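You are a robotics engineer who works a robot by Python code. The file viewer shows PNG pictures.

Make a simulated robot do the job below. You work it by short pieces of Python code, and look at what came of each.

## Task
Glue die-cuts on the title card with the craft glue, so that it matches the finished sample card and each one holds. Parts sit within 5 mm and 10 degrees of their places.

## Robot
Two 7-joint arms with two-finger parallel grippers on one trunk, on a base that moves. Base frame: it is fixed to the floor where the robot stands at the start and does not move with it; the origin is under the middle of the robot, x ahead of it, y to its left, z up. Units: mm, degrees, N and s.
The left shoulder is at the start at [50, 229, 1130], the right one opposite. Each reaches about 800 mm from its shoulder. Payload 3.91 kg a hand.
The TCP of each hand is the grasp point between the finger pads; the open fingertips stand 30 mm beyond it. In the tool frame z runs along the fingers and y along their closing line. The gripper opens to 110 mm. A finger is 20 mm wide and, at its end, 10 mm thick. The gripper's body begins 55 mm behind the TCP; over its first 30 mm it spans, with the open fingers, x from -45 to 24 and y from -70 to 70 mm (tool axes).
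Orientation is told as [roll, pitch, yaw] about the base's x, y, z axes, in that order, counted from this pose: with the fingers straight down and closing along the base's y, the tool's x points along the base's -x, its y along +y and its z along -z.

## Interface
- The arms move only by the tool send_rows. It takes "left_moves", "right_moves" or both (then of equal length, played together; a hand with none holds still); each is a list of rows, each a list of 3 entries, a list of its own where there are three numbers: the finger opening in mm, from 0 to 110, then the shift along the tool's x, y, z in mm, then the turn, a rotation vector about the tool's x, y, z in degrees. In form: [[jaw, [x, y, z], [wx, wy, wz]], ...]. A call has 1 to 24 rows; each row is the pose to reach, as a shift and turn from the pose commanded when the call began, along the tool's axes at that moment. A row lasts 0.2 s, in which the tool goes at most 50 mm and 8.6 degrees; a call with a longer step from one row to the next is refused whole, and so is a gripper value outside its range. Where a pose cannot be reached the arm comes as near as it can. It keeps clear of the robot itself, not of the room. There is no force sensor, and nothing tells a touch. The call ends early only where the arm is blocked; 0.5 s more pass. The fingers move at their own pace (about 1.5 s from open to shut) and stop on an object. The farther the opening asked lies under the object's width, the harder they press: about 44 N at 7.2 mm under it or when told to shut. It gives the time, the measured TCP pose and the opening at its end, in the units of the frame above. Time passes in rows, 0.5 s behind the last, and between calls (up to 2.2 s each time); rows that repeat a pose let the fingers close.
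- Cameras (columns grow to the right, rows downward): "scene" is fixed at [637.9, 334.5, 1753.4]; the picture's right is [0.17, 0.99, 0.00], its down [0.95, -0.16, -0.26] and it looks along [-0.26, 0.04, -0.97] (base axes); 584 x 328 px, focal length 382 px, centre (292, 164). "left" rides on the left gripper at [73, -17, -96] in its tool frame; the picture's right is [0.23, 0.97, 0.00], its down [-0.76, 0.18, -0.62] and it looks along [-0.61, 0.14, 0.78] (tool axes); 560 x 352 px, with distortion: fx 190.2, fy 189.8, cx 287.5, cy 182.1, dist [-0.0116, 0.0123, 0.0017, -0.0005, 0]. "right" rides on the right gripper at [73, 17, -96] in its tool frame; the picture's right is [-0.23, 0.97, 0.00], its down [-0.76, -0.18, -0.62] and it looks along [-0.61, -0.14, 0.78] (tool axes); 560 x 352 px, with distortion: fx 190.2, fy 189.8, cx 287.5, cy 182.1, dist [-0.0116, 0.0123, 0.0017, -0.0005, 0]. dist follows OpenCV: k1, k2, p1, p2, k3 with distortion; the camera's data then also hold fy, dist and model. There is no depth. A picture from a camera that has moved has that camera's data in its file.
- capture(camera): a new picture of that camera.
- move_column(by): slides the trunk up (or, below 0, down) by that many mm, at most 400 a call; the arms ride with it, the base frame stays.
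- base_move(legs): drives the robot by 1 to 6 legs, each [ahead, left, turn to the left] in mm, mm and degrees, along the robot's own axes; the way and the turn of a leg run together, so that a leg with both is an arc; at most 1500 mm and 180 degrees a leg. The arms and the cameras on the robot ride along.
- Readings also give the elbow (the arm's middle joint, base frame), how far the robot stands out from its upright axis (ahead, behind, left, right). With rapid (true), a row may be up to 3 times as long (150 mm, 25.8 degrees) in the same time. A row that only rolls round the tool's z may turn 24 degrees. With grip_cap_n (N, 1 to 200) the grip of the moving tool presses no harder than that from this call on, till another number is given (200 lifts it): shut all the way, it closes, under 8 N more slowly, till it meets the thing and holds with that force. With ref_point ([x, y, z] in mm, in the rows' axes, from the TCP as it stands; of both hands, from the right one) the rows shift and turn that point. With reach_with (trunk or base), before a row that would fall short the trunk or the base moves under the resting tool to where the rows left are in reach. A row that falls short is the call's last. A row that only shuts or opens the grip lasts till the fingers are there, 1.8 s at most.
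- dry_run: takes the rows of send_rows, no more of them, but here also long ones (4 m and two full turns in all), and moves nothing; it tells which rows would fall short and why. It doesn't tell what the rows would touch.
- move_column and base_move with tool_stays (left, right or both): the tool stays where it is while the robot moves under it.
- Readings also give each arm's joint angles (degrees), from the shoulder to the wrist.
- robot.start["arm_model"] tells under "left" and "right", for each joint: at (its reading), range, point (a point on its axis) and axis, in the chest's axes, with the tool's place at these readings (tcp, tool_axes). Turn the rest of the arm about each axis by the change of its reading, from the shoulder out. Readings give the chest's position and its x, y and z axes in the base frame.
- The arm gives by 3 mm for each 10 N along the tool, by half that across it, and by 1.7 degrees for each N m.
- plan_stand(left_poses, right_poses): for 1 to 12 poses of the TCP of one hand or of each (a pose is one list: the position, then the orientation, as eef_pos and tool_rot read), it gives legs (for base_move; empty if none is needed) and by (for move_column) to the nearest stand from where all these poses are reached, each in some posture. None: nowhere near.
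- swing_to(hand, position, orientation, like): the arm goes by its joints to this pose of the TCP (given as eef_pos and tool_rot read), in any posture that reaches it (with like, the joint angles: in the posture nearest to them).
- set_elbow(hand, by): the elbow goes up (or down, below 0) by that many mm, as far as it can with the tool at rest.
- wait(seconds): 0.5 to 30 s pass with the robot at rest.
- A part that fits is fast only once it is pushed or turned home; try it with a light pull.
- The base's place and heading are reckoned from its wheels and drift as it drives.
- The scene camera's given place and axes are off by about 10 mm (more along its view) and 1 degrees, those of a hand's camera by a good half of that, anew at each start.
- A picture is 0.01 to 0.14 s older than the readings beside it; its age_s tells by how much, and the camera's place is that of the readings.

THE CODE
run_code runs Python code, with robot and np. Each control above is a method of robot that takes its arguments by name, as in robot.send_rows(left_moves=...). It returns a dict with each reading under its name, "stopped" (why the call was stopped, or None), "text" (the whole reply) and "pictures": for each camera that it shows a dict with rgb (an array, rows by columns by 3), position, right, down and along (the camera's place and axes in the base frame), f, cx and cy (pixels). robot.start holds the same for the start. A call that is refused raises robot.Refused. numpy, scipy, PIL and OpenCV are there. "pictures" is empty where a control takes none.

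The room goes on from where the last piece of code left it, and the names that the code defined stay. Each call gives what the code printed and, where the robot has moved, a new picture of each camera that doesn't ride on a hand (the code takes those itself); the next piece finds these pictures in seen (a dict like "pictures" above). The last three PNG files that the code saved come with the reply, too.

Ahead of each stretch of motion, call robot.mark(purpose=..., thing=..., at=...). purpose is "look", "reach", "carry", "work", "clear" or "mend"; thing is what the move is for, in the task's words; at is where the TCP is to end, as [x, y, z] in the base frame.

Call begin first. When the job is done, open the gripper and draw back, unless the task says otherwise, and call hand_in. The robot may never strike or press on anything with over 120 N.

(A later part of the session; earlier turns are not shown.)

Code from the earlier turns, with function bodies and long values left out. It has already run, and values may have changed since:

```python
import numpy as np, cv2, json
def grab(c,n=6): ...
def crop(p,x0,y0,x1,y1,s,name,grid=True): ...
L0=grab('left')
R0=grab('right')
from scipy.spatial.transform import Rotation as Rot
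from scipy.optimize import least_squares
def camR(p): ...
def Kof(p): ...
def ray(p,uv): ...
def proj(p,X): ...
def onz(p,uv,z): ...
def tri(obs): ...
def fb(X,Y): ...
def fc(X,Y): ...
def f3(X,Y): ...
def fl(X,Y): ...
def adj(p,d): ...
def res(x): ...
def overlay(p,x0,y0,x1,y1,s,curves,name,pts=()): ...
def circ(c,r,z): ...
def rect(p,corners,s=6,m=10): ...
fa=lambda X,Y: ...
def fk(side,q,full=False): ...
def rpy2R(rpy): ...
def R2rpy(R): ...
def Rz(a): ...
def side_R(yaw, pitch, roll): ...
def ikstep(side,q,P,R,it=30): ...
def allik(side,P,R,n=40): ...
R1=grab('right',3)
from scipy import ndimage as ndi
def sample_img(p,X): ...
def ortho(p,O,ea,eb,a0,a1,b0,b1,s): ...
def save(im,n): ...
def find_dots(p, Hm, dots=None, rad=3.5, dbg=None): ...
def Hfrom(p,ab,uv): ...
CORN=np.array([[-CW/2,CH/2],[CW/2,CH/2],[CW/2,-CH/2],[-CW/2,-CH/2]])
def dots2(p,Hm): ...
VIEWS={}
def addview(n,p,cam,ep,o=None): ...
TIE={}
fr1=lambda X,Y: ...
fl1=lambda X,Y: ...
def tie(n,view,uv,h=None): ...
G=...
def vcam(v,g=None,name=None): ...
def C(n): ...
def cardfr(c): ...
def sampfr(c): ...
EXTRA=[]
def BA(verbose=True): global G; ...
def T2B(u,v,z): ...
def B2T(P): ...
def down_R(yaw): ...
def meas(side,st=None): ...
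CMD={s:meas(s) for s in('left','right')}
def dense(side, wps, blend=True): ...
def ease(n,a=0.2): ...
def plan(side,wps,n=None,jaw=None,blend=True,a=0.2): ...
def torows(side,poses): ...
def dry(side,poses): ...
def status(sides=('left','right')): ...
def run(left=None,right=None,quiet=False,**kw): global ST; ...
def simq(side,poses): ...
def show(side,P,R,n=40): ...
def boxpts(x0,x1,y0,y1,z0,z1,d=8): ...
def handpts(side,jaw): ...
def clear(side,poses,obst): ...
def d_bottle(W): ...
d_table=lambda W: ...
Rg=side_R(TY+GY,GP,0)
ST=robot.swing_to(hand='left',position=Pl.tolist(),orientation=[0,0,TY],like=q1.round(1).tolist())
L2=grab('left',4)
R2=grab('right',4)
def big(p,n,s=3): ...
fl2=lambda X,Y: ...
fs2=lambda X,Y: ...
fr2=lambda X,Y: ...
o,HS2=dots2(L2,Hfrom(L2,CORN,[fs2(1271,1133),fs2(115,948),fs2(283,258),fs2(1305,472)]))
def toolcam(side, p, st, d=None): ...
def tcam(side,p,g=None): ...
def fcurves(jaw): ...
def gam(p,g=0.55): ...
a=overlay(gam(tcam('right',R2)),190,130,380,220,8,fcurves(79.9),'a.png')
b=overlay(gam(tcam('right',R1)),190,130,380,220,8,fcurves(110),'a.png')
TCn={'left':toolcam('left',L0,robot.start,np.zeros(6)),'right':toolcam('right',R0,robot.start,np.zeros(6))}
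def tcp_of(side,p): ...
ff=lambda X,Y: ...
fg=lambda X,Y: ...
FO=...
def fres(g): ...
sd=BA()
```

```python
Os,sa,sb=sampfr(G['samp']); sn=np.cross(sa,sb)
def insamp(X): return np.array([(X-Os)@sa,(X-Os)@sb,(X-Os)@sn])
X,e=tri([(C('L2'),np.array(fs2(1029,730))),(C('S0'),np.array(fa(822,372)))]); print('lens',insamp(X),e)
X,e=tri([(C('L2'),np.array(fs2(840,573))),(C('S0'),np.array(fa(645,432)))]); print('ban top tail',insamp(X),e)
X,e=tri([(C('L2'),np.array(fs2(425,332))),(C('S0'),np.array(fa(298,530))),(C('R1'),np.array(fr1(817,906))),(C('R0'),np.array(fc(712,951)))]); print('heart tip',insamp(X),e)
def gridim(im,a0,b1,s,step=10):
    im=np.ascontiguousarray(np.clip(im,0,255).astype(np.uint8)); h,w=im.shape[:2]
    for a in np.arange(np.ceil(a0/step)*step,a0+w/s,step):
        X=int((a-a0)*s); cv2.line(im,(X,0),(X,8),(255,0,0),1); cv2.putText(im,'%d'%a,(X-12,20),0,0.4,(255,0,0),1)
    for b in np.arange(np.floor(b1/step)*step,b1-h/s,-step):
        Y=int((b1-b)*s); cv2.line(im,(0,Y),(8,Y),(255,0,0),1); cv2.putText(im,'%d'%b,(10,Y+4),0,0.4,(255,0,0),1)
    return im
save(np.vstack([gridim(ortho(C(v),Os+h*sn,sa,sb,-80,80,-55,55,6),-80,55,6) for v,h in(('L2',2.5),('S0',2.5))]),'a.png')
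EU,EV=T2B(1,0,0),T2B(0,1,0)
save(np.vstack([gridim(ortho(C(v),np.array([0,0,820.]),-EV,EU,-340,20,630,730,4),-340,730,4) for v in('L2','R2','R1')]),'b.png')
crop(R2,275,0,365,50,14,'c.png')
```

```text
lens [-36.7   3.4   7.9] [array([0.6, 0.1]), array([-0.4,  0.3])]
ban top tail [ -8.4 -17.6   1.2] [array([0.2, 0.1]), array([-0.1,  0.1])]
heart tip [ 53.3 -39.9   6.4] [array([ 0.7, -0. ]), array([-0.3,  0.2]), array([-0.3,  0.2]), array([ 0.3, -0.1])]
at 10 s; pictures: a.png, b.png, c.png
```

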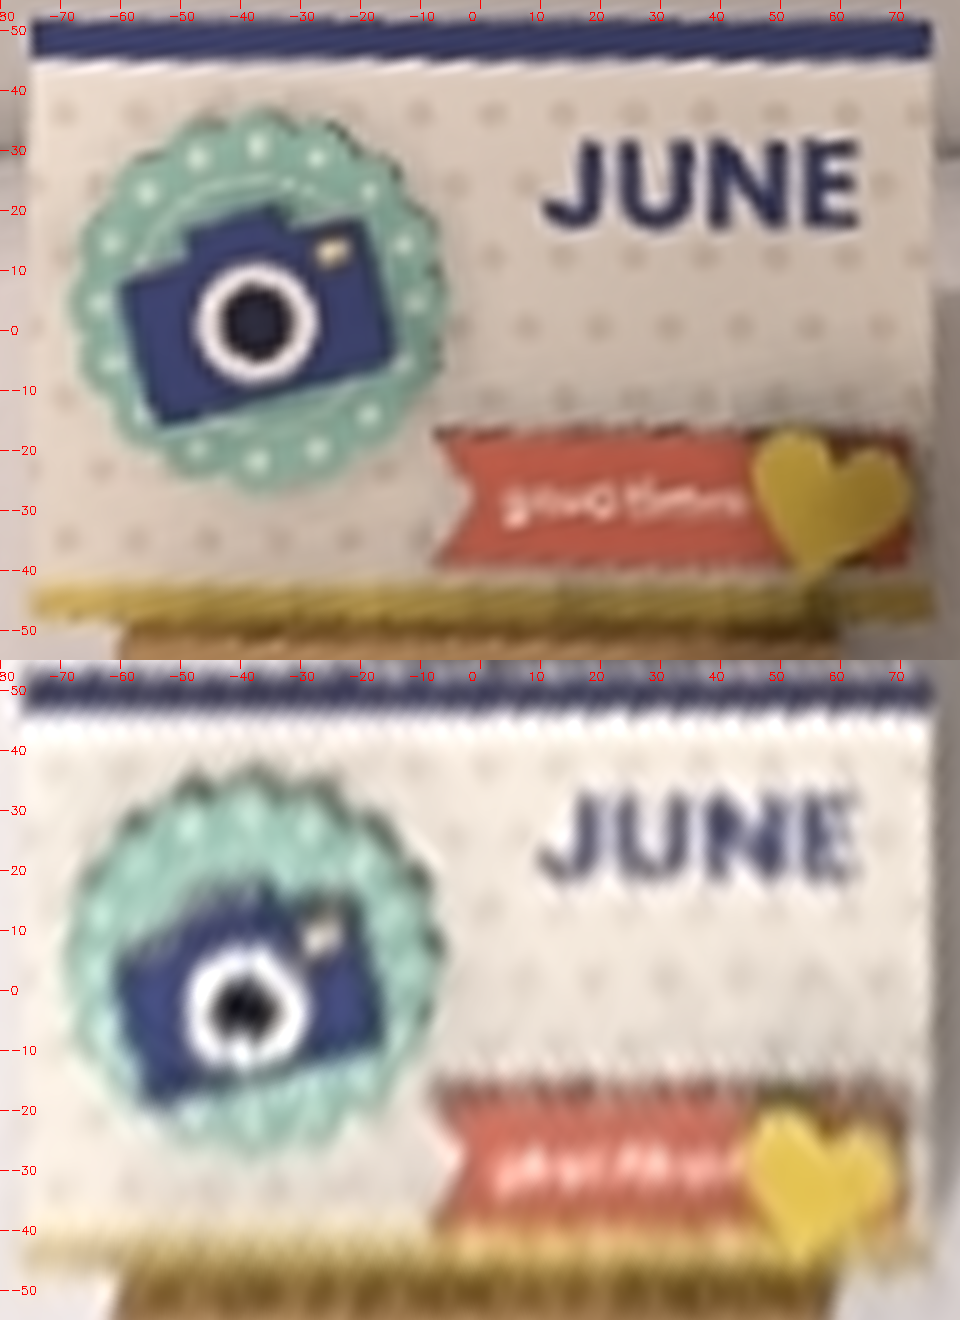

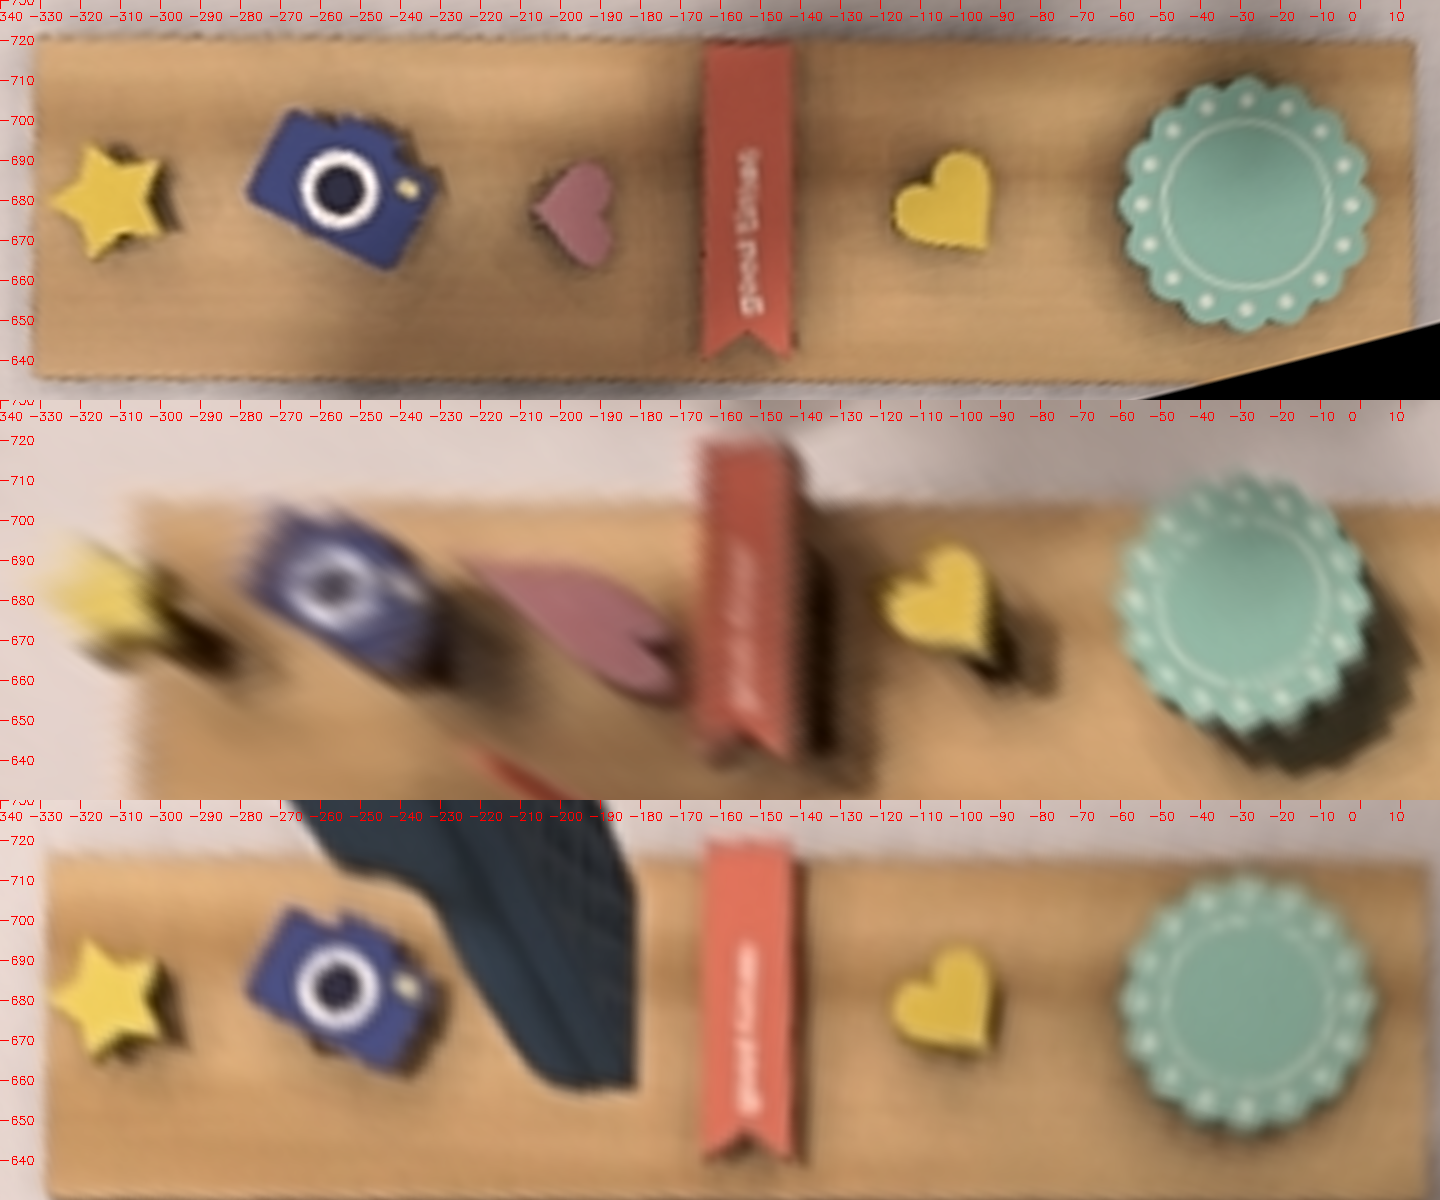

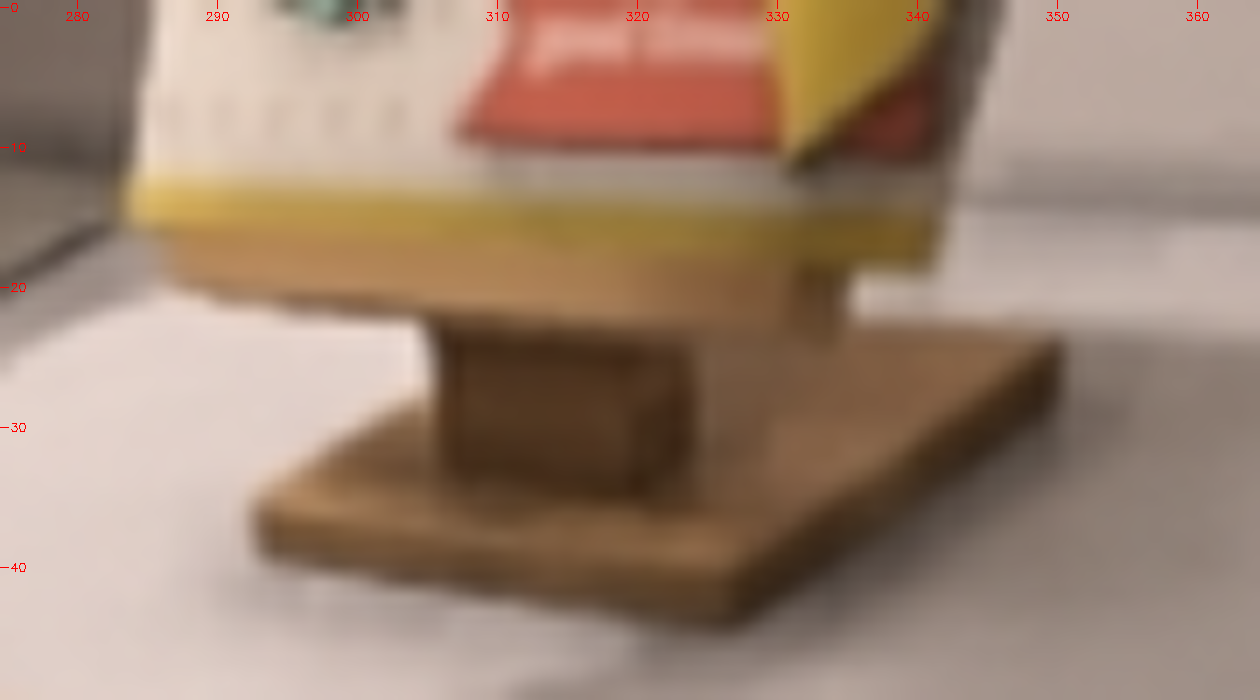

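```python
def rot2(a): a=np.radians(a); return np.array([[np.cos(a),-np.sin(a)],[np.sin(a),np.cos(a)]])
def chroma(im):
    s=im.sum(-1,keepdims=True)+30; return np.concatenate([im/s*3,np.log(s)/4],-1)
def patch(cam,O,ea,eb,c,ang,pts):
    q=c+pts@rot2(ang).T; return sample_img(cam,(O+q[:,:1]*ea+q[:,1:]*eb)[None])[0]
def seg(im,kind):
    r,g,b=[im[...,i]/(im.sum(-1)+1e-3) for i in range(3)]
    if kind=='heart': f=(g-b-0.17)/0.03
    if kind=='cam': f=(b-r+0.0)/0.04; f=np.minimum(f,(b-g)/0.03)
    if kind=='ban': f=(r-g-0.17)/0.03
    if kind=='doily': f=(g-r-0.005)/0.02
    return 1/(1+np.exp(-2*f))
def blob(cam,O,ea,eb,c,r,kind,s=5):
    im=ortho(cam,O,ea,eb,c[0]-r,c[0]+r,c[1]-r,c[1]+r,s); m=seg(im,kind)>0.5
    lab,n=ndi.label(m); k=np.argmax(ndi.sum(m,lab,range(1,n+1)))+1; m=ndi.binary_fill_holes(lab==k)
    ys,xs=np.nonzero(m); P=np.c_[c[0]-r+(xs+.5)/s,c[1]+r-(ys+.5)/s]
    return im,m,P
def match(Pa,mb,c,r,ang0,s=5):
    # rotation that lays point set Pa (about its centroid) on mask mb
    ys,xs=np.nonzero(mb); cb=np.c_[c[0]-r+(xs+.5)/s,c[1]+r-(ys+.5)/s].mean(0); sm=ndi.gaussian_filter(mb.astype(float),2); Q=(Pa-Pa.mean(0))[::3]; best=[]
    angs=np.arange(ang0-20,ang0+20,0.25)
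    for a in angs:
        q=Q@rot2(a).T+cb; best.append(ndi.map_coordinates(sm,[(c[1]+r-q[:,1])*s-.5,(q[:,0]-c[0]+r)*s-.5],order=1).mean())
    return angs[np.argmax(best)],cb,max(best)
SAMP={}; ims=[]
for kind,ct,cs,r,h,a0 in [('cam',(-255,683),(-37,3),30,7,47),('heart',(-104,678),(58,-27),22,6,-57)]:
    i1,m1,P1=blob(C('L2'),np.array([0,0,820.]),-EV,EU,ct,r,kind); i2,m2,P2=blob(C('L2'),Os+h*sn,sa,sb,cs,r,kind)
    a,cb,sc=match(P1,m2,cs,r,a0); print(kind,'tray centroid',P1.mean(0),'area',len(P1)/25,len(P2)/25,'turn',a,'sample centroid',cb,sc)
    SAMP[kind]=dict(P=P2,c=cb,turn=a)
    for i,m in((i1,m1),(i2,m2)):
        i=i.copy(); i[m^ndi.binary_erosion(m)]=[0,255,0]; ims.append(cv2.resize(i,(360,360)))
save(np.hstack(ims),'a.png')
bot=np.r_[G['X']['tip'][:2],G['zt']]
overlay(C('R2'),235,55,325,170,9,[circ(bot,r,bot[2]+h) for r,h in [(16,0),(16,36),(16,52),(10.5,63),(10.5,75),(4.5,75)]],'b.png');
```

```text
cam tray centroid [-254.1  683.5] area 1125.04 1276.8 turn 42.25 sample centroid [-36.3   4.3] 0.9998710931060738
heart tray centroid [-103.3  679.5] area 492.68 381.56 turn -60.0 sample centroid [ 58.2 -27.3] 0.772216293989602
at 10 s; pictures: a.png, b.png
```

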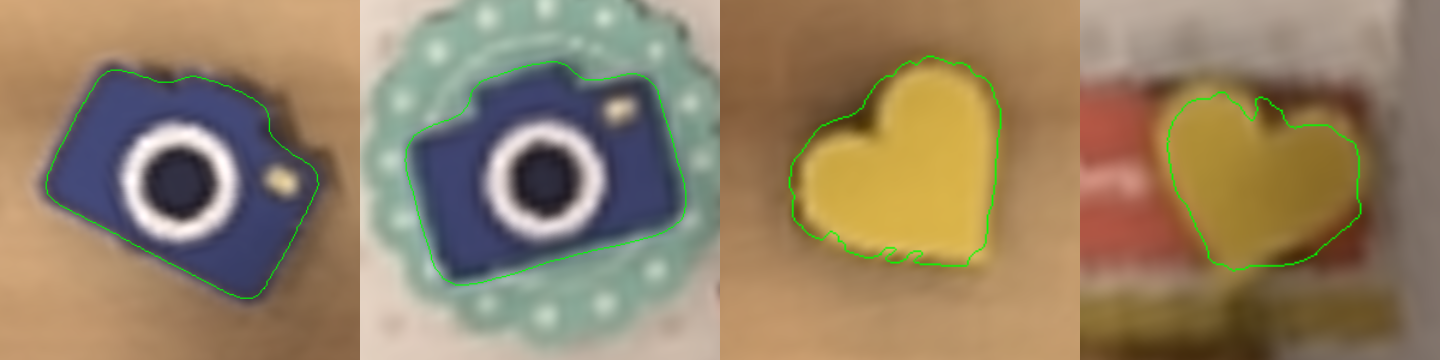

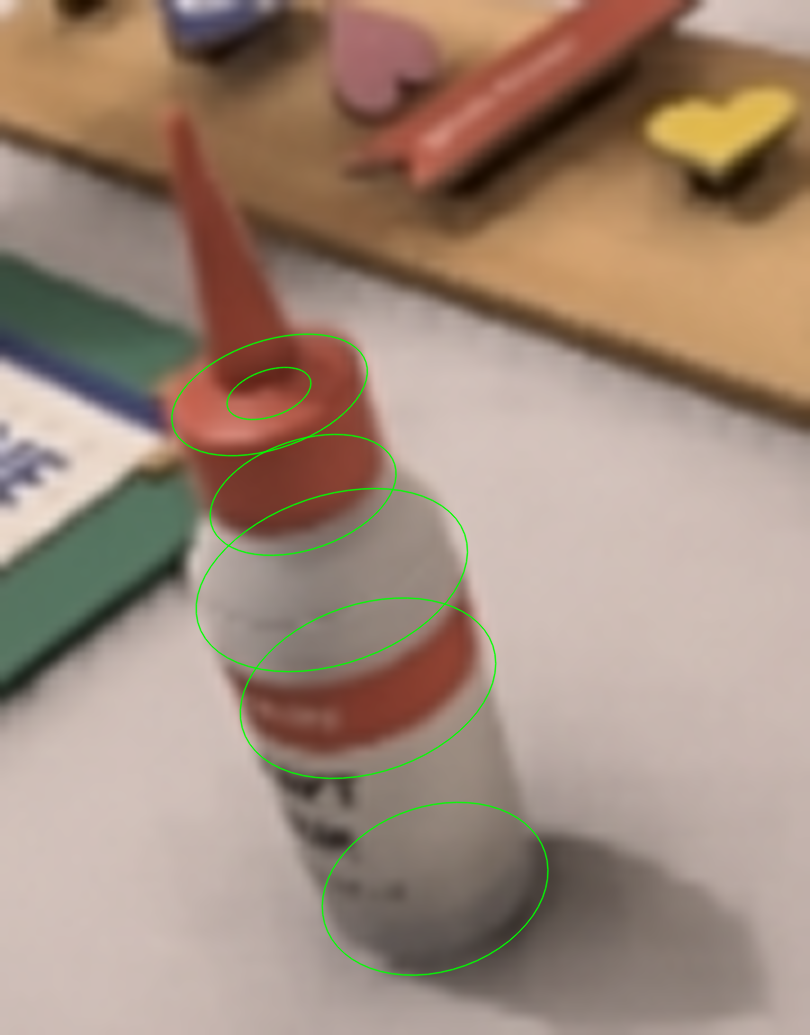

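```python
bot=np.r_[G['X']['tip'][:2],G['zt']]-1.0*Rg[:,1]
Pg=bot+[0,0,31]-12*Rg[:,2]
pr=plan('right',[(Pg,Rg)],n=8,jaw=60); clear('right',pr,dict(b=d_bottle,t=d_table))
YD=-0.2-11.25
pl_=plan('left',[(T2B(679,28.3,890),down_R(YD))],n=8,jaw=82); clear('left',pl_,dict(b=d_bottle,t=d_table)); dry('left',pl_); dry('right',pr)
robot.mark(purpose='reach',thing='craft glue',at=Pg.round(0).tolist())
run(left=pl_,right=pr)
def look(side,n=4):
    p=grab(side,n); P,R=tcp_of(side,p); print(side,'cam-derived T',B2T(P).round(1),'err',B2T(P-CMD[side][0]).round(1),'rot err',np.round(np.degrees(Rot.from_matrix(R@CMD[side][1].T).as_rotvec()),2).tolist()); return p
L3=look('left'); R3=look('right'); big(L3,'a.png'); big(R3,'b.png')
```

```text
{('fing', 'b'): (11.8, 5), ('fing', 't'): (16.4, 7), ('body', 'b'): (40.9, 7), ('body', 't'): (6.2, 7), ('cam', 'b'): (74.4, 7), ('cam', 't'): (118.4, 7)}
{('fing', 'b'): (119.8, 7), ('fing', 't'): (57.5, 7), ('body', 'b'): (122.6, 7), ('body', 't'): (142.5, 7), ('cam', 'b'): (90.3, 7), ('cam', 't'): (173.3, 7)}
every row is in reach
every row is in reach
left T [679.   27.  890.3] err(T) [ 0.  -1.3  0.3] rot err [ 0.  -0.1  0. ] jaw 81.9 q [87.9, 0.2, -97.1, 58.5, 91.9, -82.8, 47.2] elbow [ 504.  272. 1121.]
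right T [521.8  21.5 836.8] err(T) [0.2 0.5 0. ] rot err [ 0.1 -0.  -0. ] jaw 60.0 q [65.8, 47.2, -118.6, 123.4, -49.5, -38.9, -68.8] elbow [ 393. -385. 1033.]
t 11.7 chest z 1130.5 stopped None
left cam-derived T [680.5  26.6 889. ] err [ 1.5 -1.7 -1. ] rot err [0.11, 0.01, -0.1]
right cam-derived T [523.8  22.4 836.7] err [ 2.2  1.4 -0.1] rot err [0.08, -0.03, 0.07]
at 12 s; pictures: scene, a.png, b.png
```

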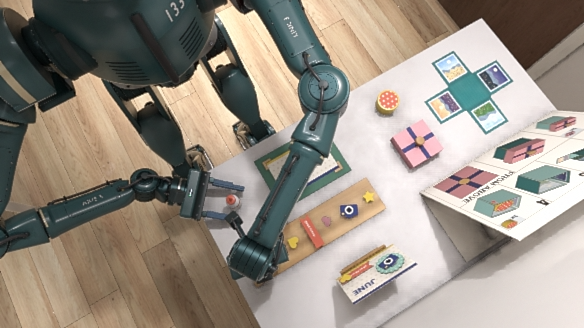

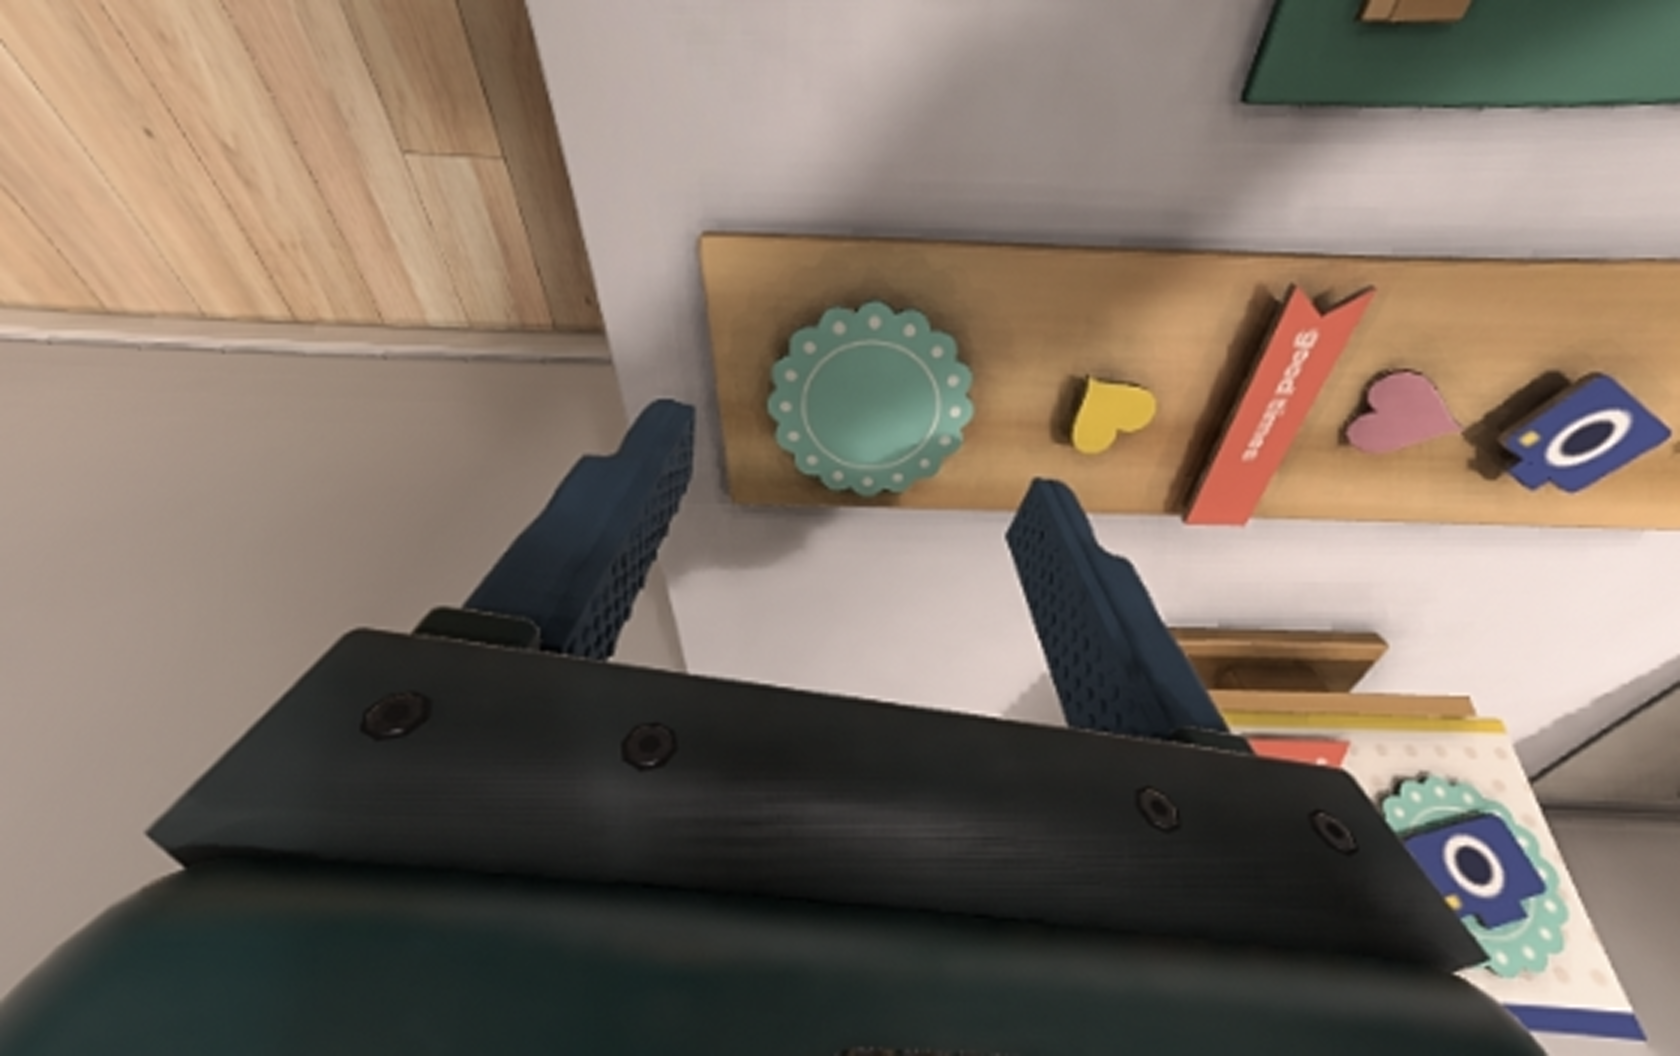

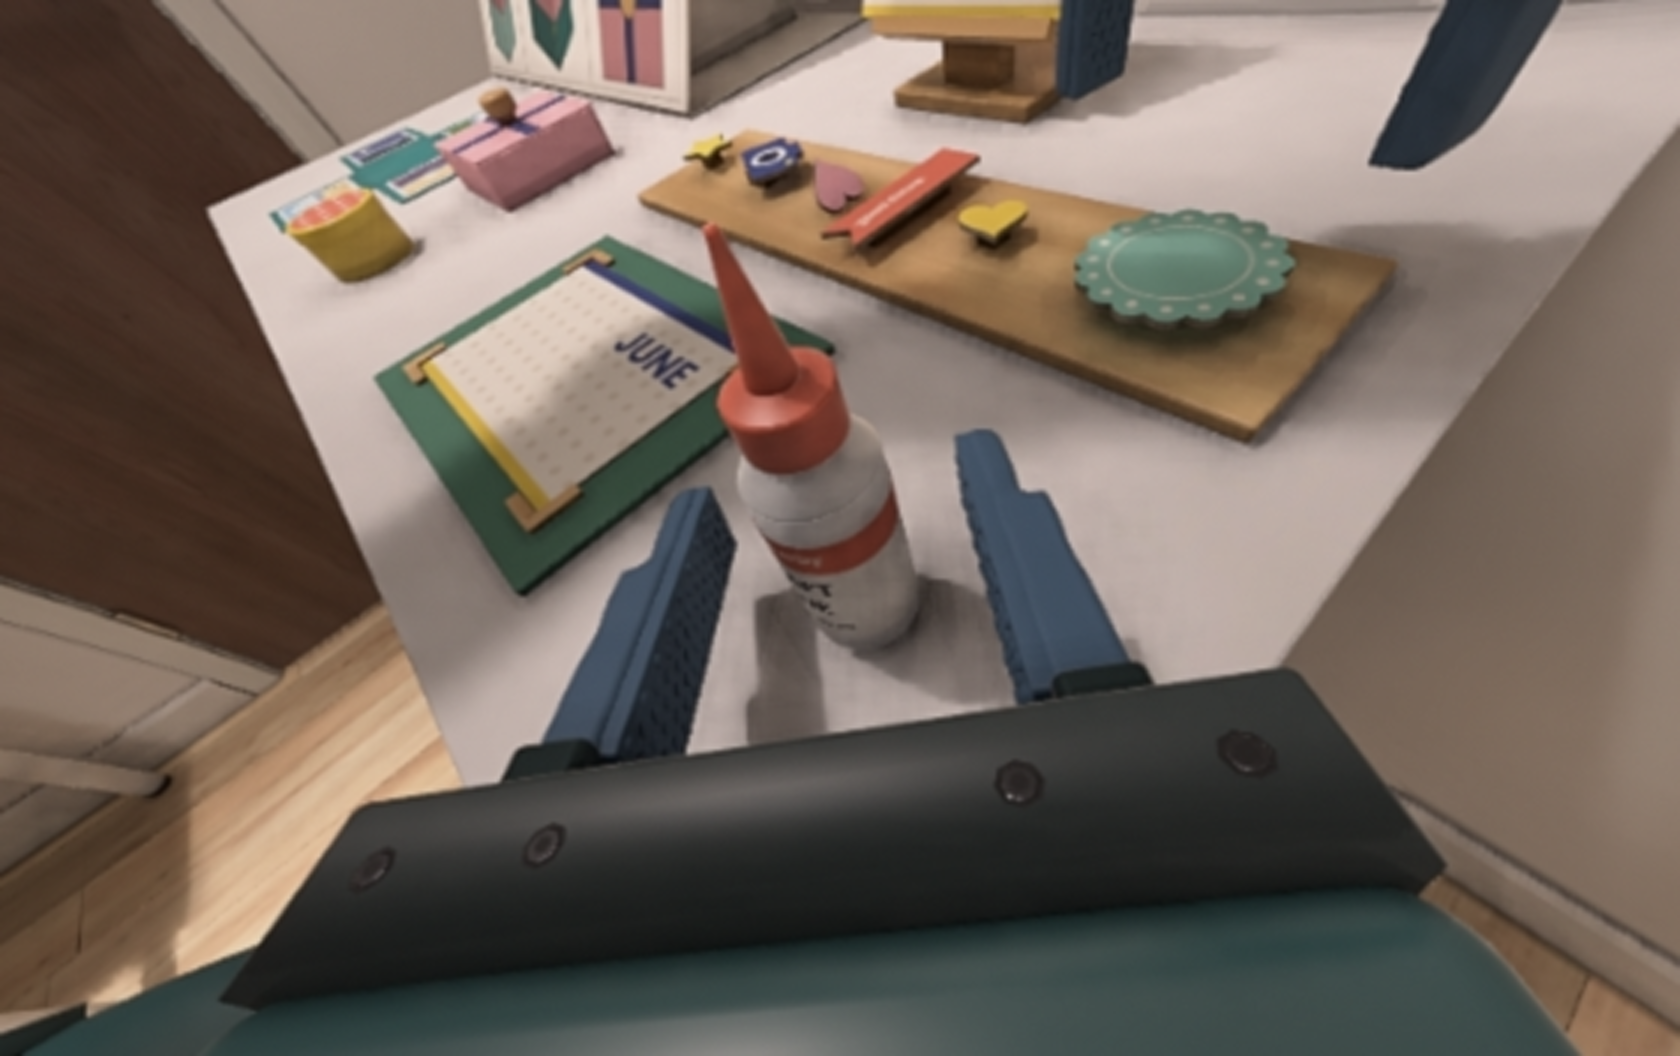

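```python
addview('L3',L3,'L',1); addview('R3',R3,'R',1)
def cardH(n):
    O,ea,eb=cardfr(G['card']); k=G['card'][4]; c=C(n); return lambda q:proj(c,O+q[:,:1]*k*ea+q[:,1:]*k*eb)
VIEWS['R3']['dots'],_=dots2(R3,cardH('R3'))
def doily_dots(cam,O,ea,eb,c,ang=0,r=26.3):
    out={}; s=6; g=np.arange(-4*s,4*s+1)/s; A,B=np.meshgrid(g,g); rr=np.hypot(A,B)
    for k in range(16):
        d=np.array(c)+rot2(ang+22.5*k)@[0,r]; q=d.copy()
        for it in range(4):
            pt=sample_img(cam,O+(q[0]+A)[...,None]*ea+(q[1]+B)[...,None]*eb); f=ndi.gaussian_filter(pt[...,0],s*0.4)
            if it==0: i=np.argmax(np.where(rr<3,f,0)); q=q+[A.ravel()[i],B.ravel()[i]]
            else:
                bg=np.median(f[(rr>2.8)&(rr<3.5)]); mx=f[rr<1].max(); w=np.clip(f-bg-0.4*(mx-bg),0,None)*(rr<2.5)
                if w.sum()>0: q=q+[(w*A).sum()/w.sum(),(w*B).sum()/w.sum()]
        ringc=np.median(pt[(rr>2.8)&(rr<3.5)],0)
        if mx-bg>12 and np.linalg.norm(q-d)<3 and ringc[1]>ringc[0]: out[k]=(q,proj(cam,O+q[0]*ea+q[1]*eb)[0])
    return out
def fitring(o):
    ks=list(o); Q=np.array([o[k][0] for k in ks]); U=np.array([rot2(22.5*k)@[0,1] for k in ks])
    f=lambda x:(x[:2]+x[3]*U@rot2(x[2]).T-Q).ravel(); s=least_squares(f,[*Q.mean(0),0,26],loss='soft_l1',f_scale=0.3); return s.x,np.sqrt((s.fun**2).mean()),len(ks)
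for v in('L2','L3','R1','R2','R3','L1'):
    o=doily_dots(C(v),np.array([0,0,820.]),-EV,EU,(-28.3,679)); x_,e,n=fitring(o); print(v,np.round(x_,2).tolist(),round(e,2),n)
    if v!='L1':
        for k in(0,4,8,12): 
            q=x_[:2]+x_[3]*rot2(x_[2]+22.5*k)@[0,1]; tie('do%d'%k,v,proj(C(v),np.array([0,0,820.])-q[0]*EV+q[1]*EU)[0])
crop(L3,225,70,560,185,5,'a.png'); crop(gam(R3,0.7),205,35,475,150,6,'b.png'); crop(L3,395,200,560,352,7,'c.png')
```

```text
64 rms 0.083
L2 [-28.33, 678.78, -0.23, 26.17] 0.05 16
L3 [-28.97, 680.12, -0.47, 26.0] 0.09 16
R1 [-28.28, 679.68, -0.32, 26.71] 0.24 16
R2 [-29.62, 679.88, -0.4, 26.54] 0.33 16
R3 [-29.92, 680.96, -0.22, 26.15] 0.12 16
L1 [-27.9, 679.18, -0.27, 26.74] 0.29 16
at 12 s; pictures: a.png, b.png, c.png
```

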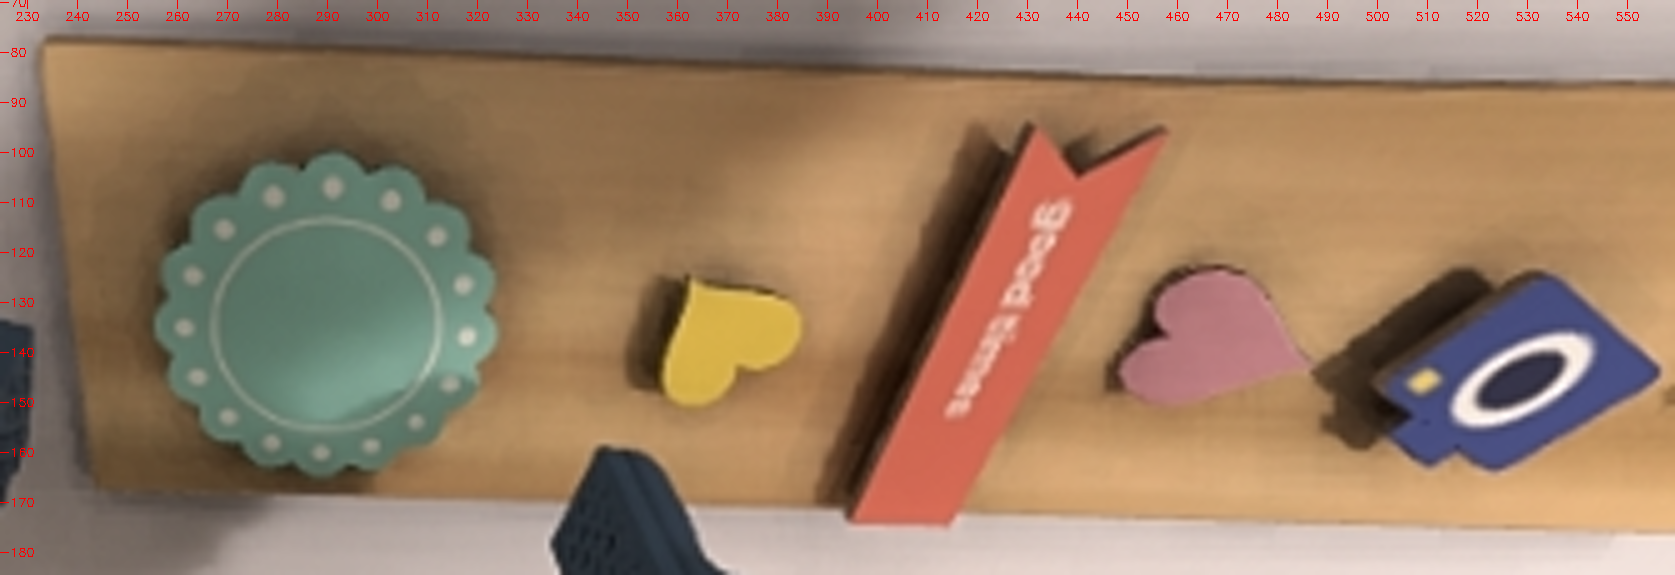

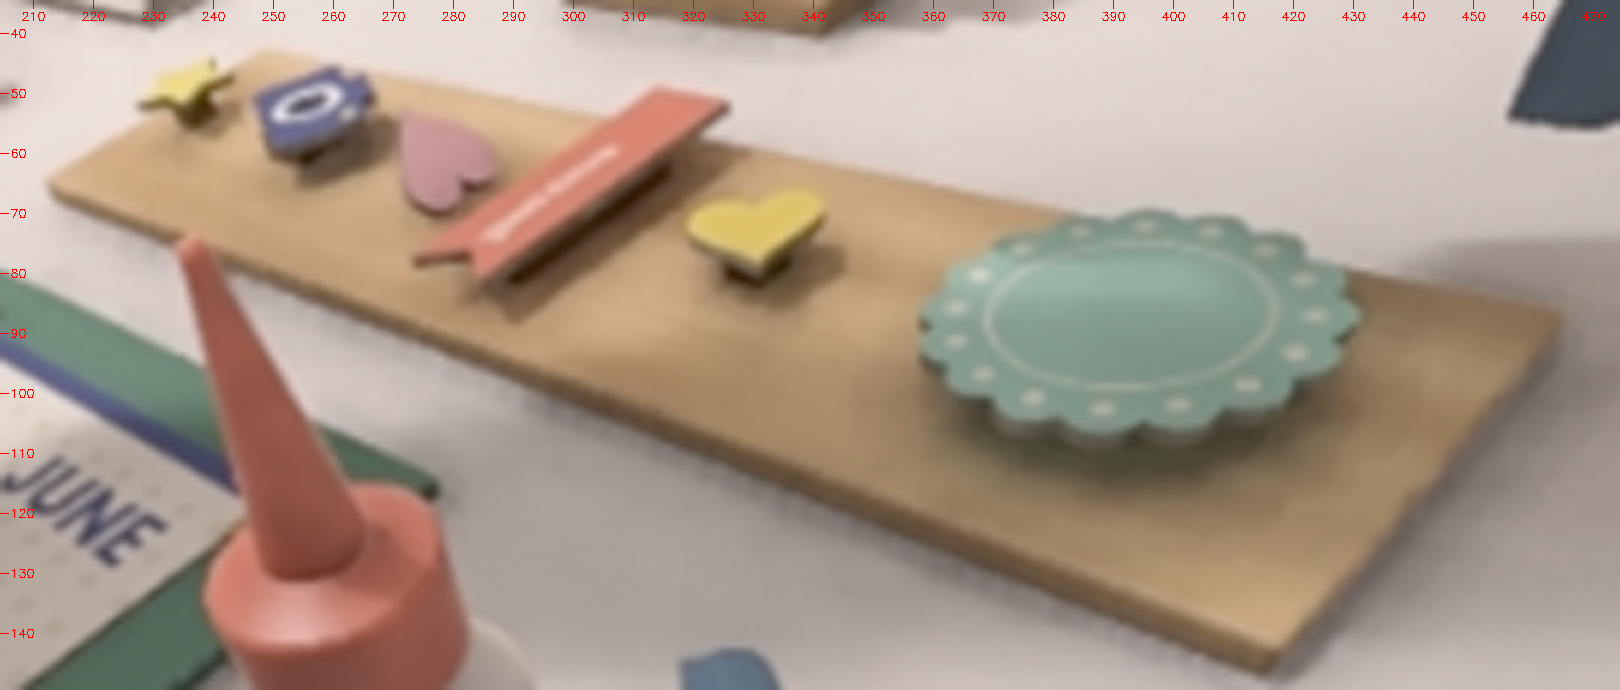

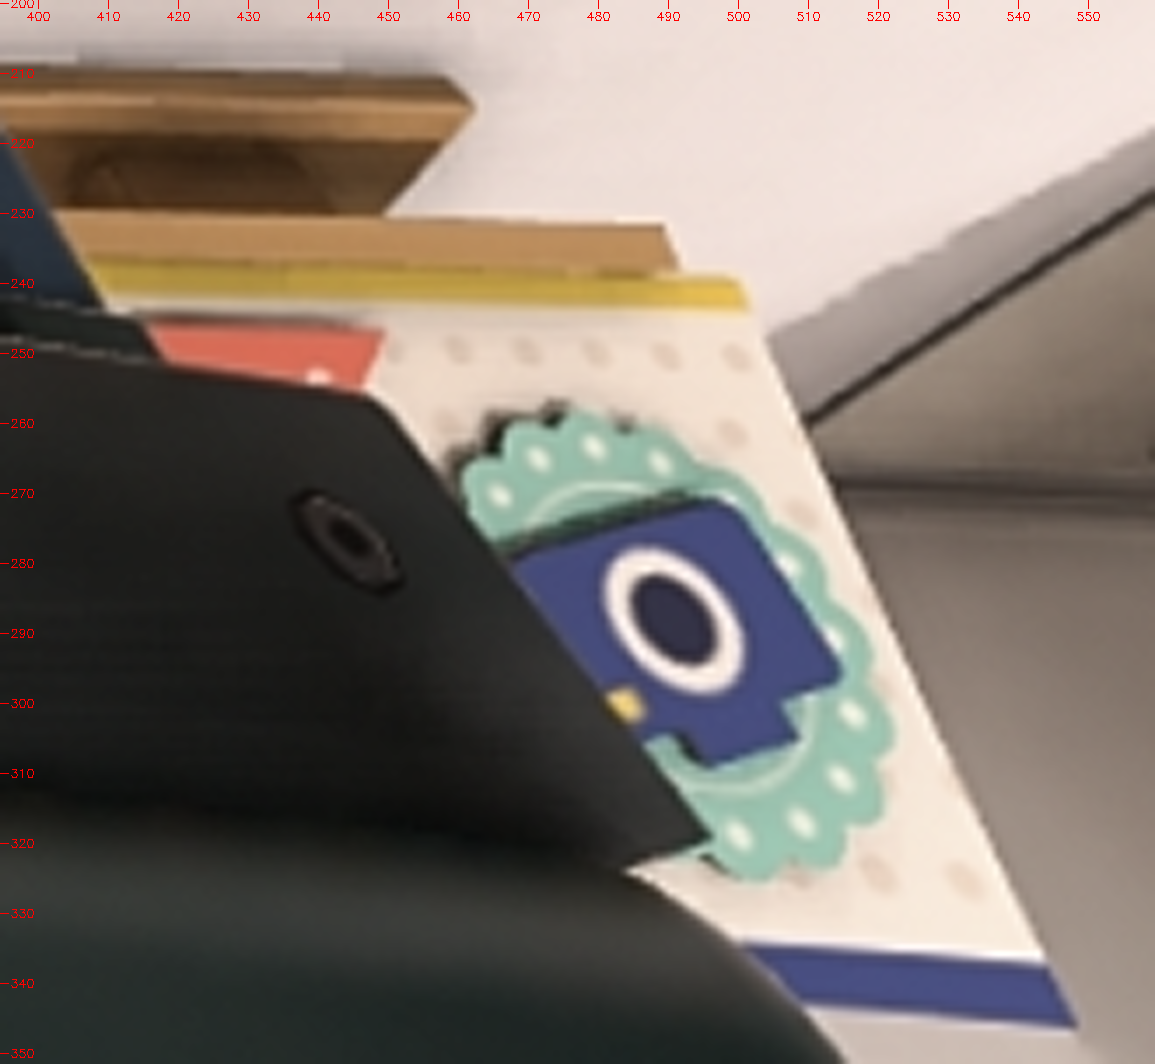

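```python
fl3=lambda X,Y:(225+X/5-.5,70+Y/5-.5); fr3=lambda X,Y:(205+X/6-.5,35+Y/6-.5); fs3=lambda X,Y:(395+X/7-.5,200+Y/7-.5)
for n,uv in dict(trayNR=(43,44),trayFR=(96,488),hpt=(692,279),ban1=(1035,126),ban2=(1169,129),ban3=(851,522),ban4=(950,526),cam=(1522,380)).items(): tie(n,'L3',fl3(*uv))
for n,uv in dict(trayNR=(1272,652),trayFR=(1563,316),trayNL=(47,184),hpt=(760,265),ban1=(478,282),ban2=(414,257),ban3=(729,101),ban4=(657,86),cam=(308,105),tip=(189,243)).items(): tie(n,'R3',fr3(*uv))
tie('matFR','L3',f3(1242,102)); tie('sBL','L3',fs3(738,276))
tie('slens','L3',fs3(674,619)); tie('slens','L2',fs2(1029,730)); tie('slens','S0',fa(822,372))
tie('sTL','L3',fs3(1079,1029)); tie('sTL','L2',fs2(1271,1133))
del TIE['tip'][1]['R1']
Os,sa,sb=sampfr(G['samp']); c3=C('L3')
ab=[(-70.2,-36.6),(-58.2,-36.6),(-46.2,-36.6),(-34.2,-36.6),(-22.2,-36.6),(-70.2,35.4),(-58.2,35.4)]
VIEWS['L3']['sd']=[(np.array(a),np.array(fs3(*u))) for a,u in zip(ab,[(738,357),(668,356),(597,353),(528,351),(459,351),(966,880),(877,873)])]
ffl=lambda X,Y:(X/3-.5,Y/3-.5)
FO+=[('left',81.9,-1,1,fl3(550,542)),('left',81.9,1,1,fl3(598,446))]
sd=BA(); print(G['X']['pad'])
for n in ['tip','cam','ban1','ban2','ban3','ban4','hpt','do0','do4','do8','do12','trayNR','matNR']: print(n,B2T(G['X'][n]),sd['X'][n])
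Os,sa,sb=sampfr(G['samp']); sn=np.cross(sa,sb); print('lens',insamp(G['X']['slens']))
for v in('L2','L3'):
  for h in(2,3,4):
    o=doily_dots(C(v),Os+h*sn,sa,sb,(-37,4.5)); print(v,h,np.round(fitring(o)[0],2).tolist(),fitring(o)[1:])
bot=np.r_[G['X']['tip'][:2],G['zt']]
P,R=tcp_of('right',R3); print('bottle in tool',R.T@(bot+[0,0,31]-P))
Pl,Rl=tcp_of('left',L3)
overlay(gam(C('R3'),.7),215,60,345,225,6,[circ(bot,r,bot[2]+h) for r,h in [(15.5,0),(15.5,36),(15.5,56),(10,65),(10,77),(4.5,77)]]+[P+c@R.T for c in fcurves(60)],'b.png')
overlay(gam(C('R3'),.6),340,0,530,65,8,[Pl+c@Rl.T for c in fcurves(81.9)],'a.png');
```

```text
cost 166.0 {'S0': 0.07, 'S0t': 0.35, 'L0': 0.07, 'L0t': 0.5, 'L1': 0.05, 'L1t': 0.3, 'R1': 0.05, 'R1t': 0.21, 'R0t': 0.24, 'L2s': 0.06, 'L2t': 0.19, 'R2': 0.09, 'R2t': 0.34, 'L3s': 0.11, 'L3t': 0.16, 'R3': 0.09, 'R3t': 0.2}
S [-3.66, 9.81, 24.75, 1.01, 0.13, -0.46] +- [2.98, 4.12, 1.33, 0.25, 0.18, 0.07]
L [-2.75, -0.08, -0.39, -0.63, -0.08, -0.13] +- [0.24, 0.4, 0.72, 0.09, 0.07, 0.06]
R [3.26, -6.8, -1.96, 0.27, -1.12, -0.23] +- [0.18, 0.32, 0.72, 0.06, 0.05, 0.06]
odo [ 1.7  1.7 -0.5] zt 802.3 card [419.234, 391.258, 808.517, 20.399, 0.996] +- [0.374, 0.348, 0.55, 0.055, 0.001] samp [694.5 493.2 885.7  20.4  59.8]
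[ 9.6  1.4 29.1]
tip [531.2  30.7 905. ] [0.4 0.7 0.6]
cam [682.9 255.3 820.6] [0.5 0.6 0.7]
ban1 [640.7 142.7 820.2] [0.4 0.4 0.7]
ban2 [640.9 164.6 820.4] [0.4 0.5 0.7]
ban3 [719.9 142.7 820.3] [0.5 0.5 0.7]
ban4 [720.  164.  820.7] [0.5 0.5 0.7]
hpt [667.9  93.8 820. ] [0.4 0.4 0.7]
do0 [705.5  28.8 821. ] [0.5 0.4 0.7]
do4 [679.5  55.  821. ] [0.5 0.4 0.7]
do8 [653.3  29.  821. ] [0.4 0.4 0.7]
do12 [679.3   2.8 821. ] [0.5 0.4 0.7]
trayNR [635.5 -19.7 807.8] [0.4 0.4 0.7]
matNR [459.4 119.4 804.7] [0.5 0.5 0.8]
lens [-36.5   2.7   6.1]
L2 2 [-37.22, 4.22, -0.12, 26.41] (np.float64(0.22556739150110042), 16)
L2 3 [-36.98, 4.63, -0.12, 26.32] (np.float64(0.22486013107571823), 16)
L2 4 [-36.74, 5.03, -0.12, 26.22] (np.float64(0.22408191982116377), 16)
L3 2 [-37.85, 4.83, 0.03, 26.35] (np.float64(0.24810139311293675), 11)
L3 3 [-36.86, 4.71, 0.03, 26.24] (np.float64(0.2472806570932458), 11)
L3 4 [-35.88, 4.59, 0.03, 26.13] (np.float64(0.24621532724037493), 11)
bottle in tool [-0.2  0.3 11.6]
at 12 s; pictures: b.png, a.png
```

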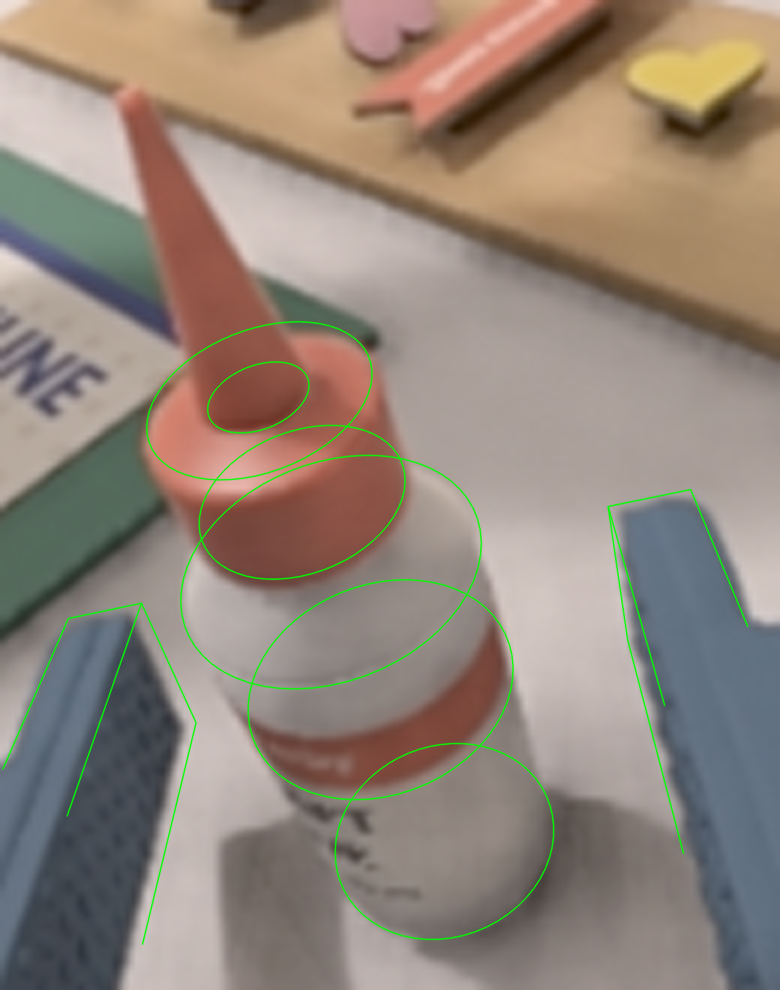

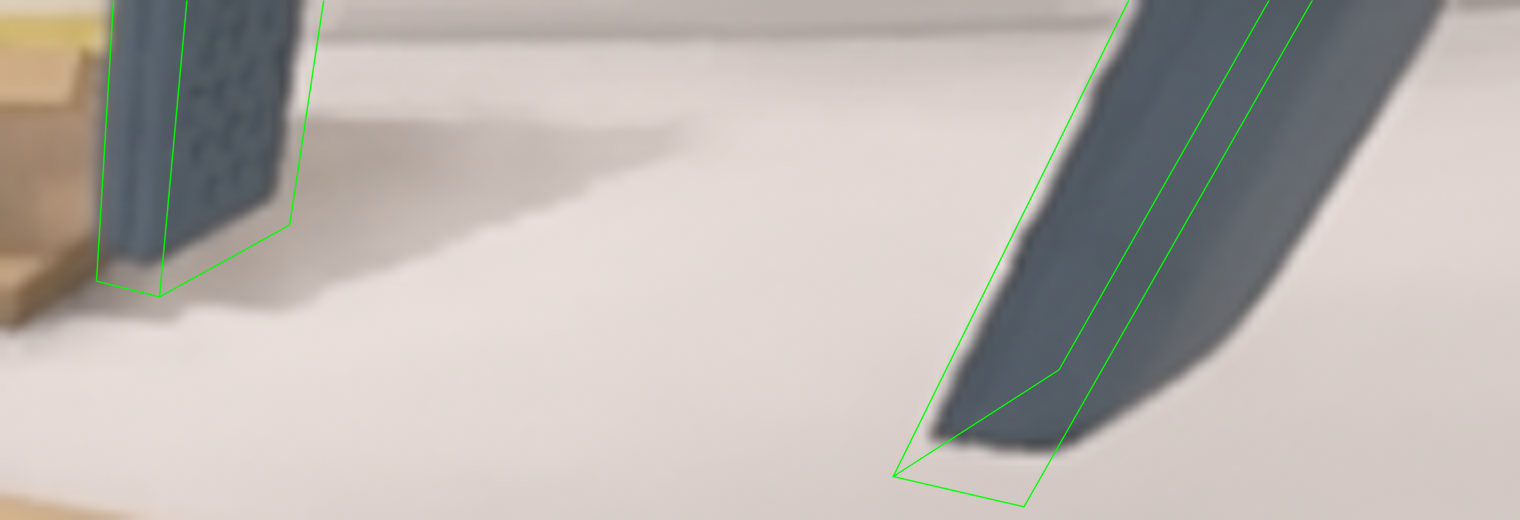

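```python
fx=lambda X,Y:(340+X/8-.5,Y/8-.5)
XO=[('R3','L3',81.9,1,1,fx(152,267)),('R3','L3',81.9,-1,1,fx(274,198)),('R3','L3',81.9,1,-1,fx(928,440))]
for s in('left','right'): G['X']['off'+s]=np.zeros(3); TIE['off'+s]=[None,{}]
def padpt(g,s,j,sx,sy):
    w,d,z=g['X']['pad']; return np.array([sx*w,sy*(j/2+d),z])+g['X']['off'+s]
def tool2world(g,view,q):
    s='left' if VIEWS[view]['cam']=='L' else 'right'; t=adj(TCn[s],g['he'][s[0].upper()]); c=vcam(VIEWS[view],g,view)
    return c['position']+camR(c).T@(camR(t)@(q-t['position']))
def fres(g):
    w,d,z=g['X']['pad']; r=[(w-10)/0.7,d/2,(z-29.5)/1.5]+list(g['X']['offleft']/1.0)+list(g['X']['offright']/1.0)
    for s,j,sx,sy,uv in FO: r+=list((proj(adj(TCn[s],g['he'][s[0].upper()]),padpt(g,s,j,sx,sy))[0]-uv)/0.35)
    for v,vl,j,sx,sy,uv in XO: r+=list((proj(vcam(VIEWS[v],g,v),tool2world(g,vl,padpt(g,'left',j,sx,sy)))[0]-uv)/0.4)
    return r
EXTRA[:]=[fres]
sd=BA(); print(np.round(fres(G),1)); 
for n in('pad','offleft','offright'): print(n,G['X'][n],sd['X'][n])
for n in ['tip','cam','ban1','hpt','do0','do4','do8','do12']: print(n,B2T(G['X'][n]),sd['X'][n])
print('left tips centre in L3',B2T(tool2world(G,'L3',padpt(G,'left',0,0,0))))
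```

```text
cost 161.1 {'S0': 0.07, 'S0t': 0.35, 'L0': 0.07, 'L0t': 0.5, 'L1': 0.05, 'L1t': 0.3, 'R1': 0.05, 'R1t': 0.21, 'R0t': 0.24, 'L2s': 0.06, 'L2t': 0.19, 'R2': 0.09, 'R2t': 0.33, 'L3s': 0.11, 'L3t': 0.16, 'R3': 0.08, 'R3t': 0.21}
S [-3.37, 10.52, 24.93, 1.01, 0.11, -0.44] +- [3.03, 4.15, 1.5, 0.25, 0.18, 0.07]
L [-2.54, -0.23, 0.61, -0.6, -0.08, -0.13] +- [0.52, 0.57, 1.16, 0.09, 0.07, 0.06]
R [4.1, -6.3, -0.65, 0.26, -1.11, -0.2] +- [0.55, 0.37, 1.1, 0.06, 0.05, 0.06]
odo [ 1.2  1.7 -0.5] zt 801.0 card [419.771, 391.83, 807.109, 20.416, 0.997] +- [0.6, 0.622, 0.951, 0.055, 0.001] samp [695.2 493.9 884.6  20.4  59.9]
[-0.8  0.4 -0.7  0.5  0.2 -0.3 -0.5  0.8 -0.1 -0.1  0.1  0.3  0.4  0.3  0.3  0.4 -0.3 -0.1 -0.2 -0.1  0.5 -0.1 -0.2 -0.9 -0.8 -0.4 -0.2 -0.1 -1.4
 -1.   0.7 -0.5  0.1  1.   1.2  0.6  0.1  0.2 -0.1  1.1  0.  -1.9  0.2]
pad [ 9.5  0.8 28.5] [0.1 0.2 1. ]
offleft [ 0.5  0.2 -0.3] [0.7 0.5 0.8]
offright [-0.5  0.8 -0.1] [0.7 0.5 0.7]
tip [532.   31.  903.6] [0.6 0.8 1. ]
cam [683.7 255.7 819.3] [0.7 0.8 1. ]
ban1 [641.4 143.  818.9] [0.6 0.7 1. ]
hpt [668.7  94.1 818.6] [0.7 0.7 1. ]
do0 [706.4  28.9 819.7] [0.7 0.7 1. ]
do4 [680.4  55.2 819.7] [0.7 0.7 1. ]
do8 [654.1  29.2 819.7] [0.7 0.6 1. ]
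do12 [680.2   2.9 819.6] [0.7 0.6 1. ]
left tips centre in L3 [679.8  26.6 860.9]
at 12 s; pictures: none, as the robot has not moved
```

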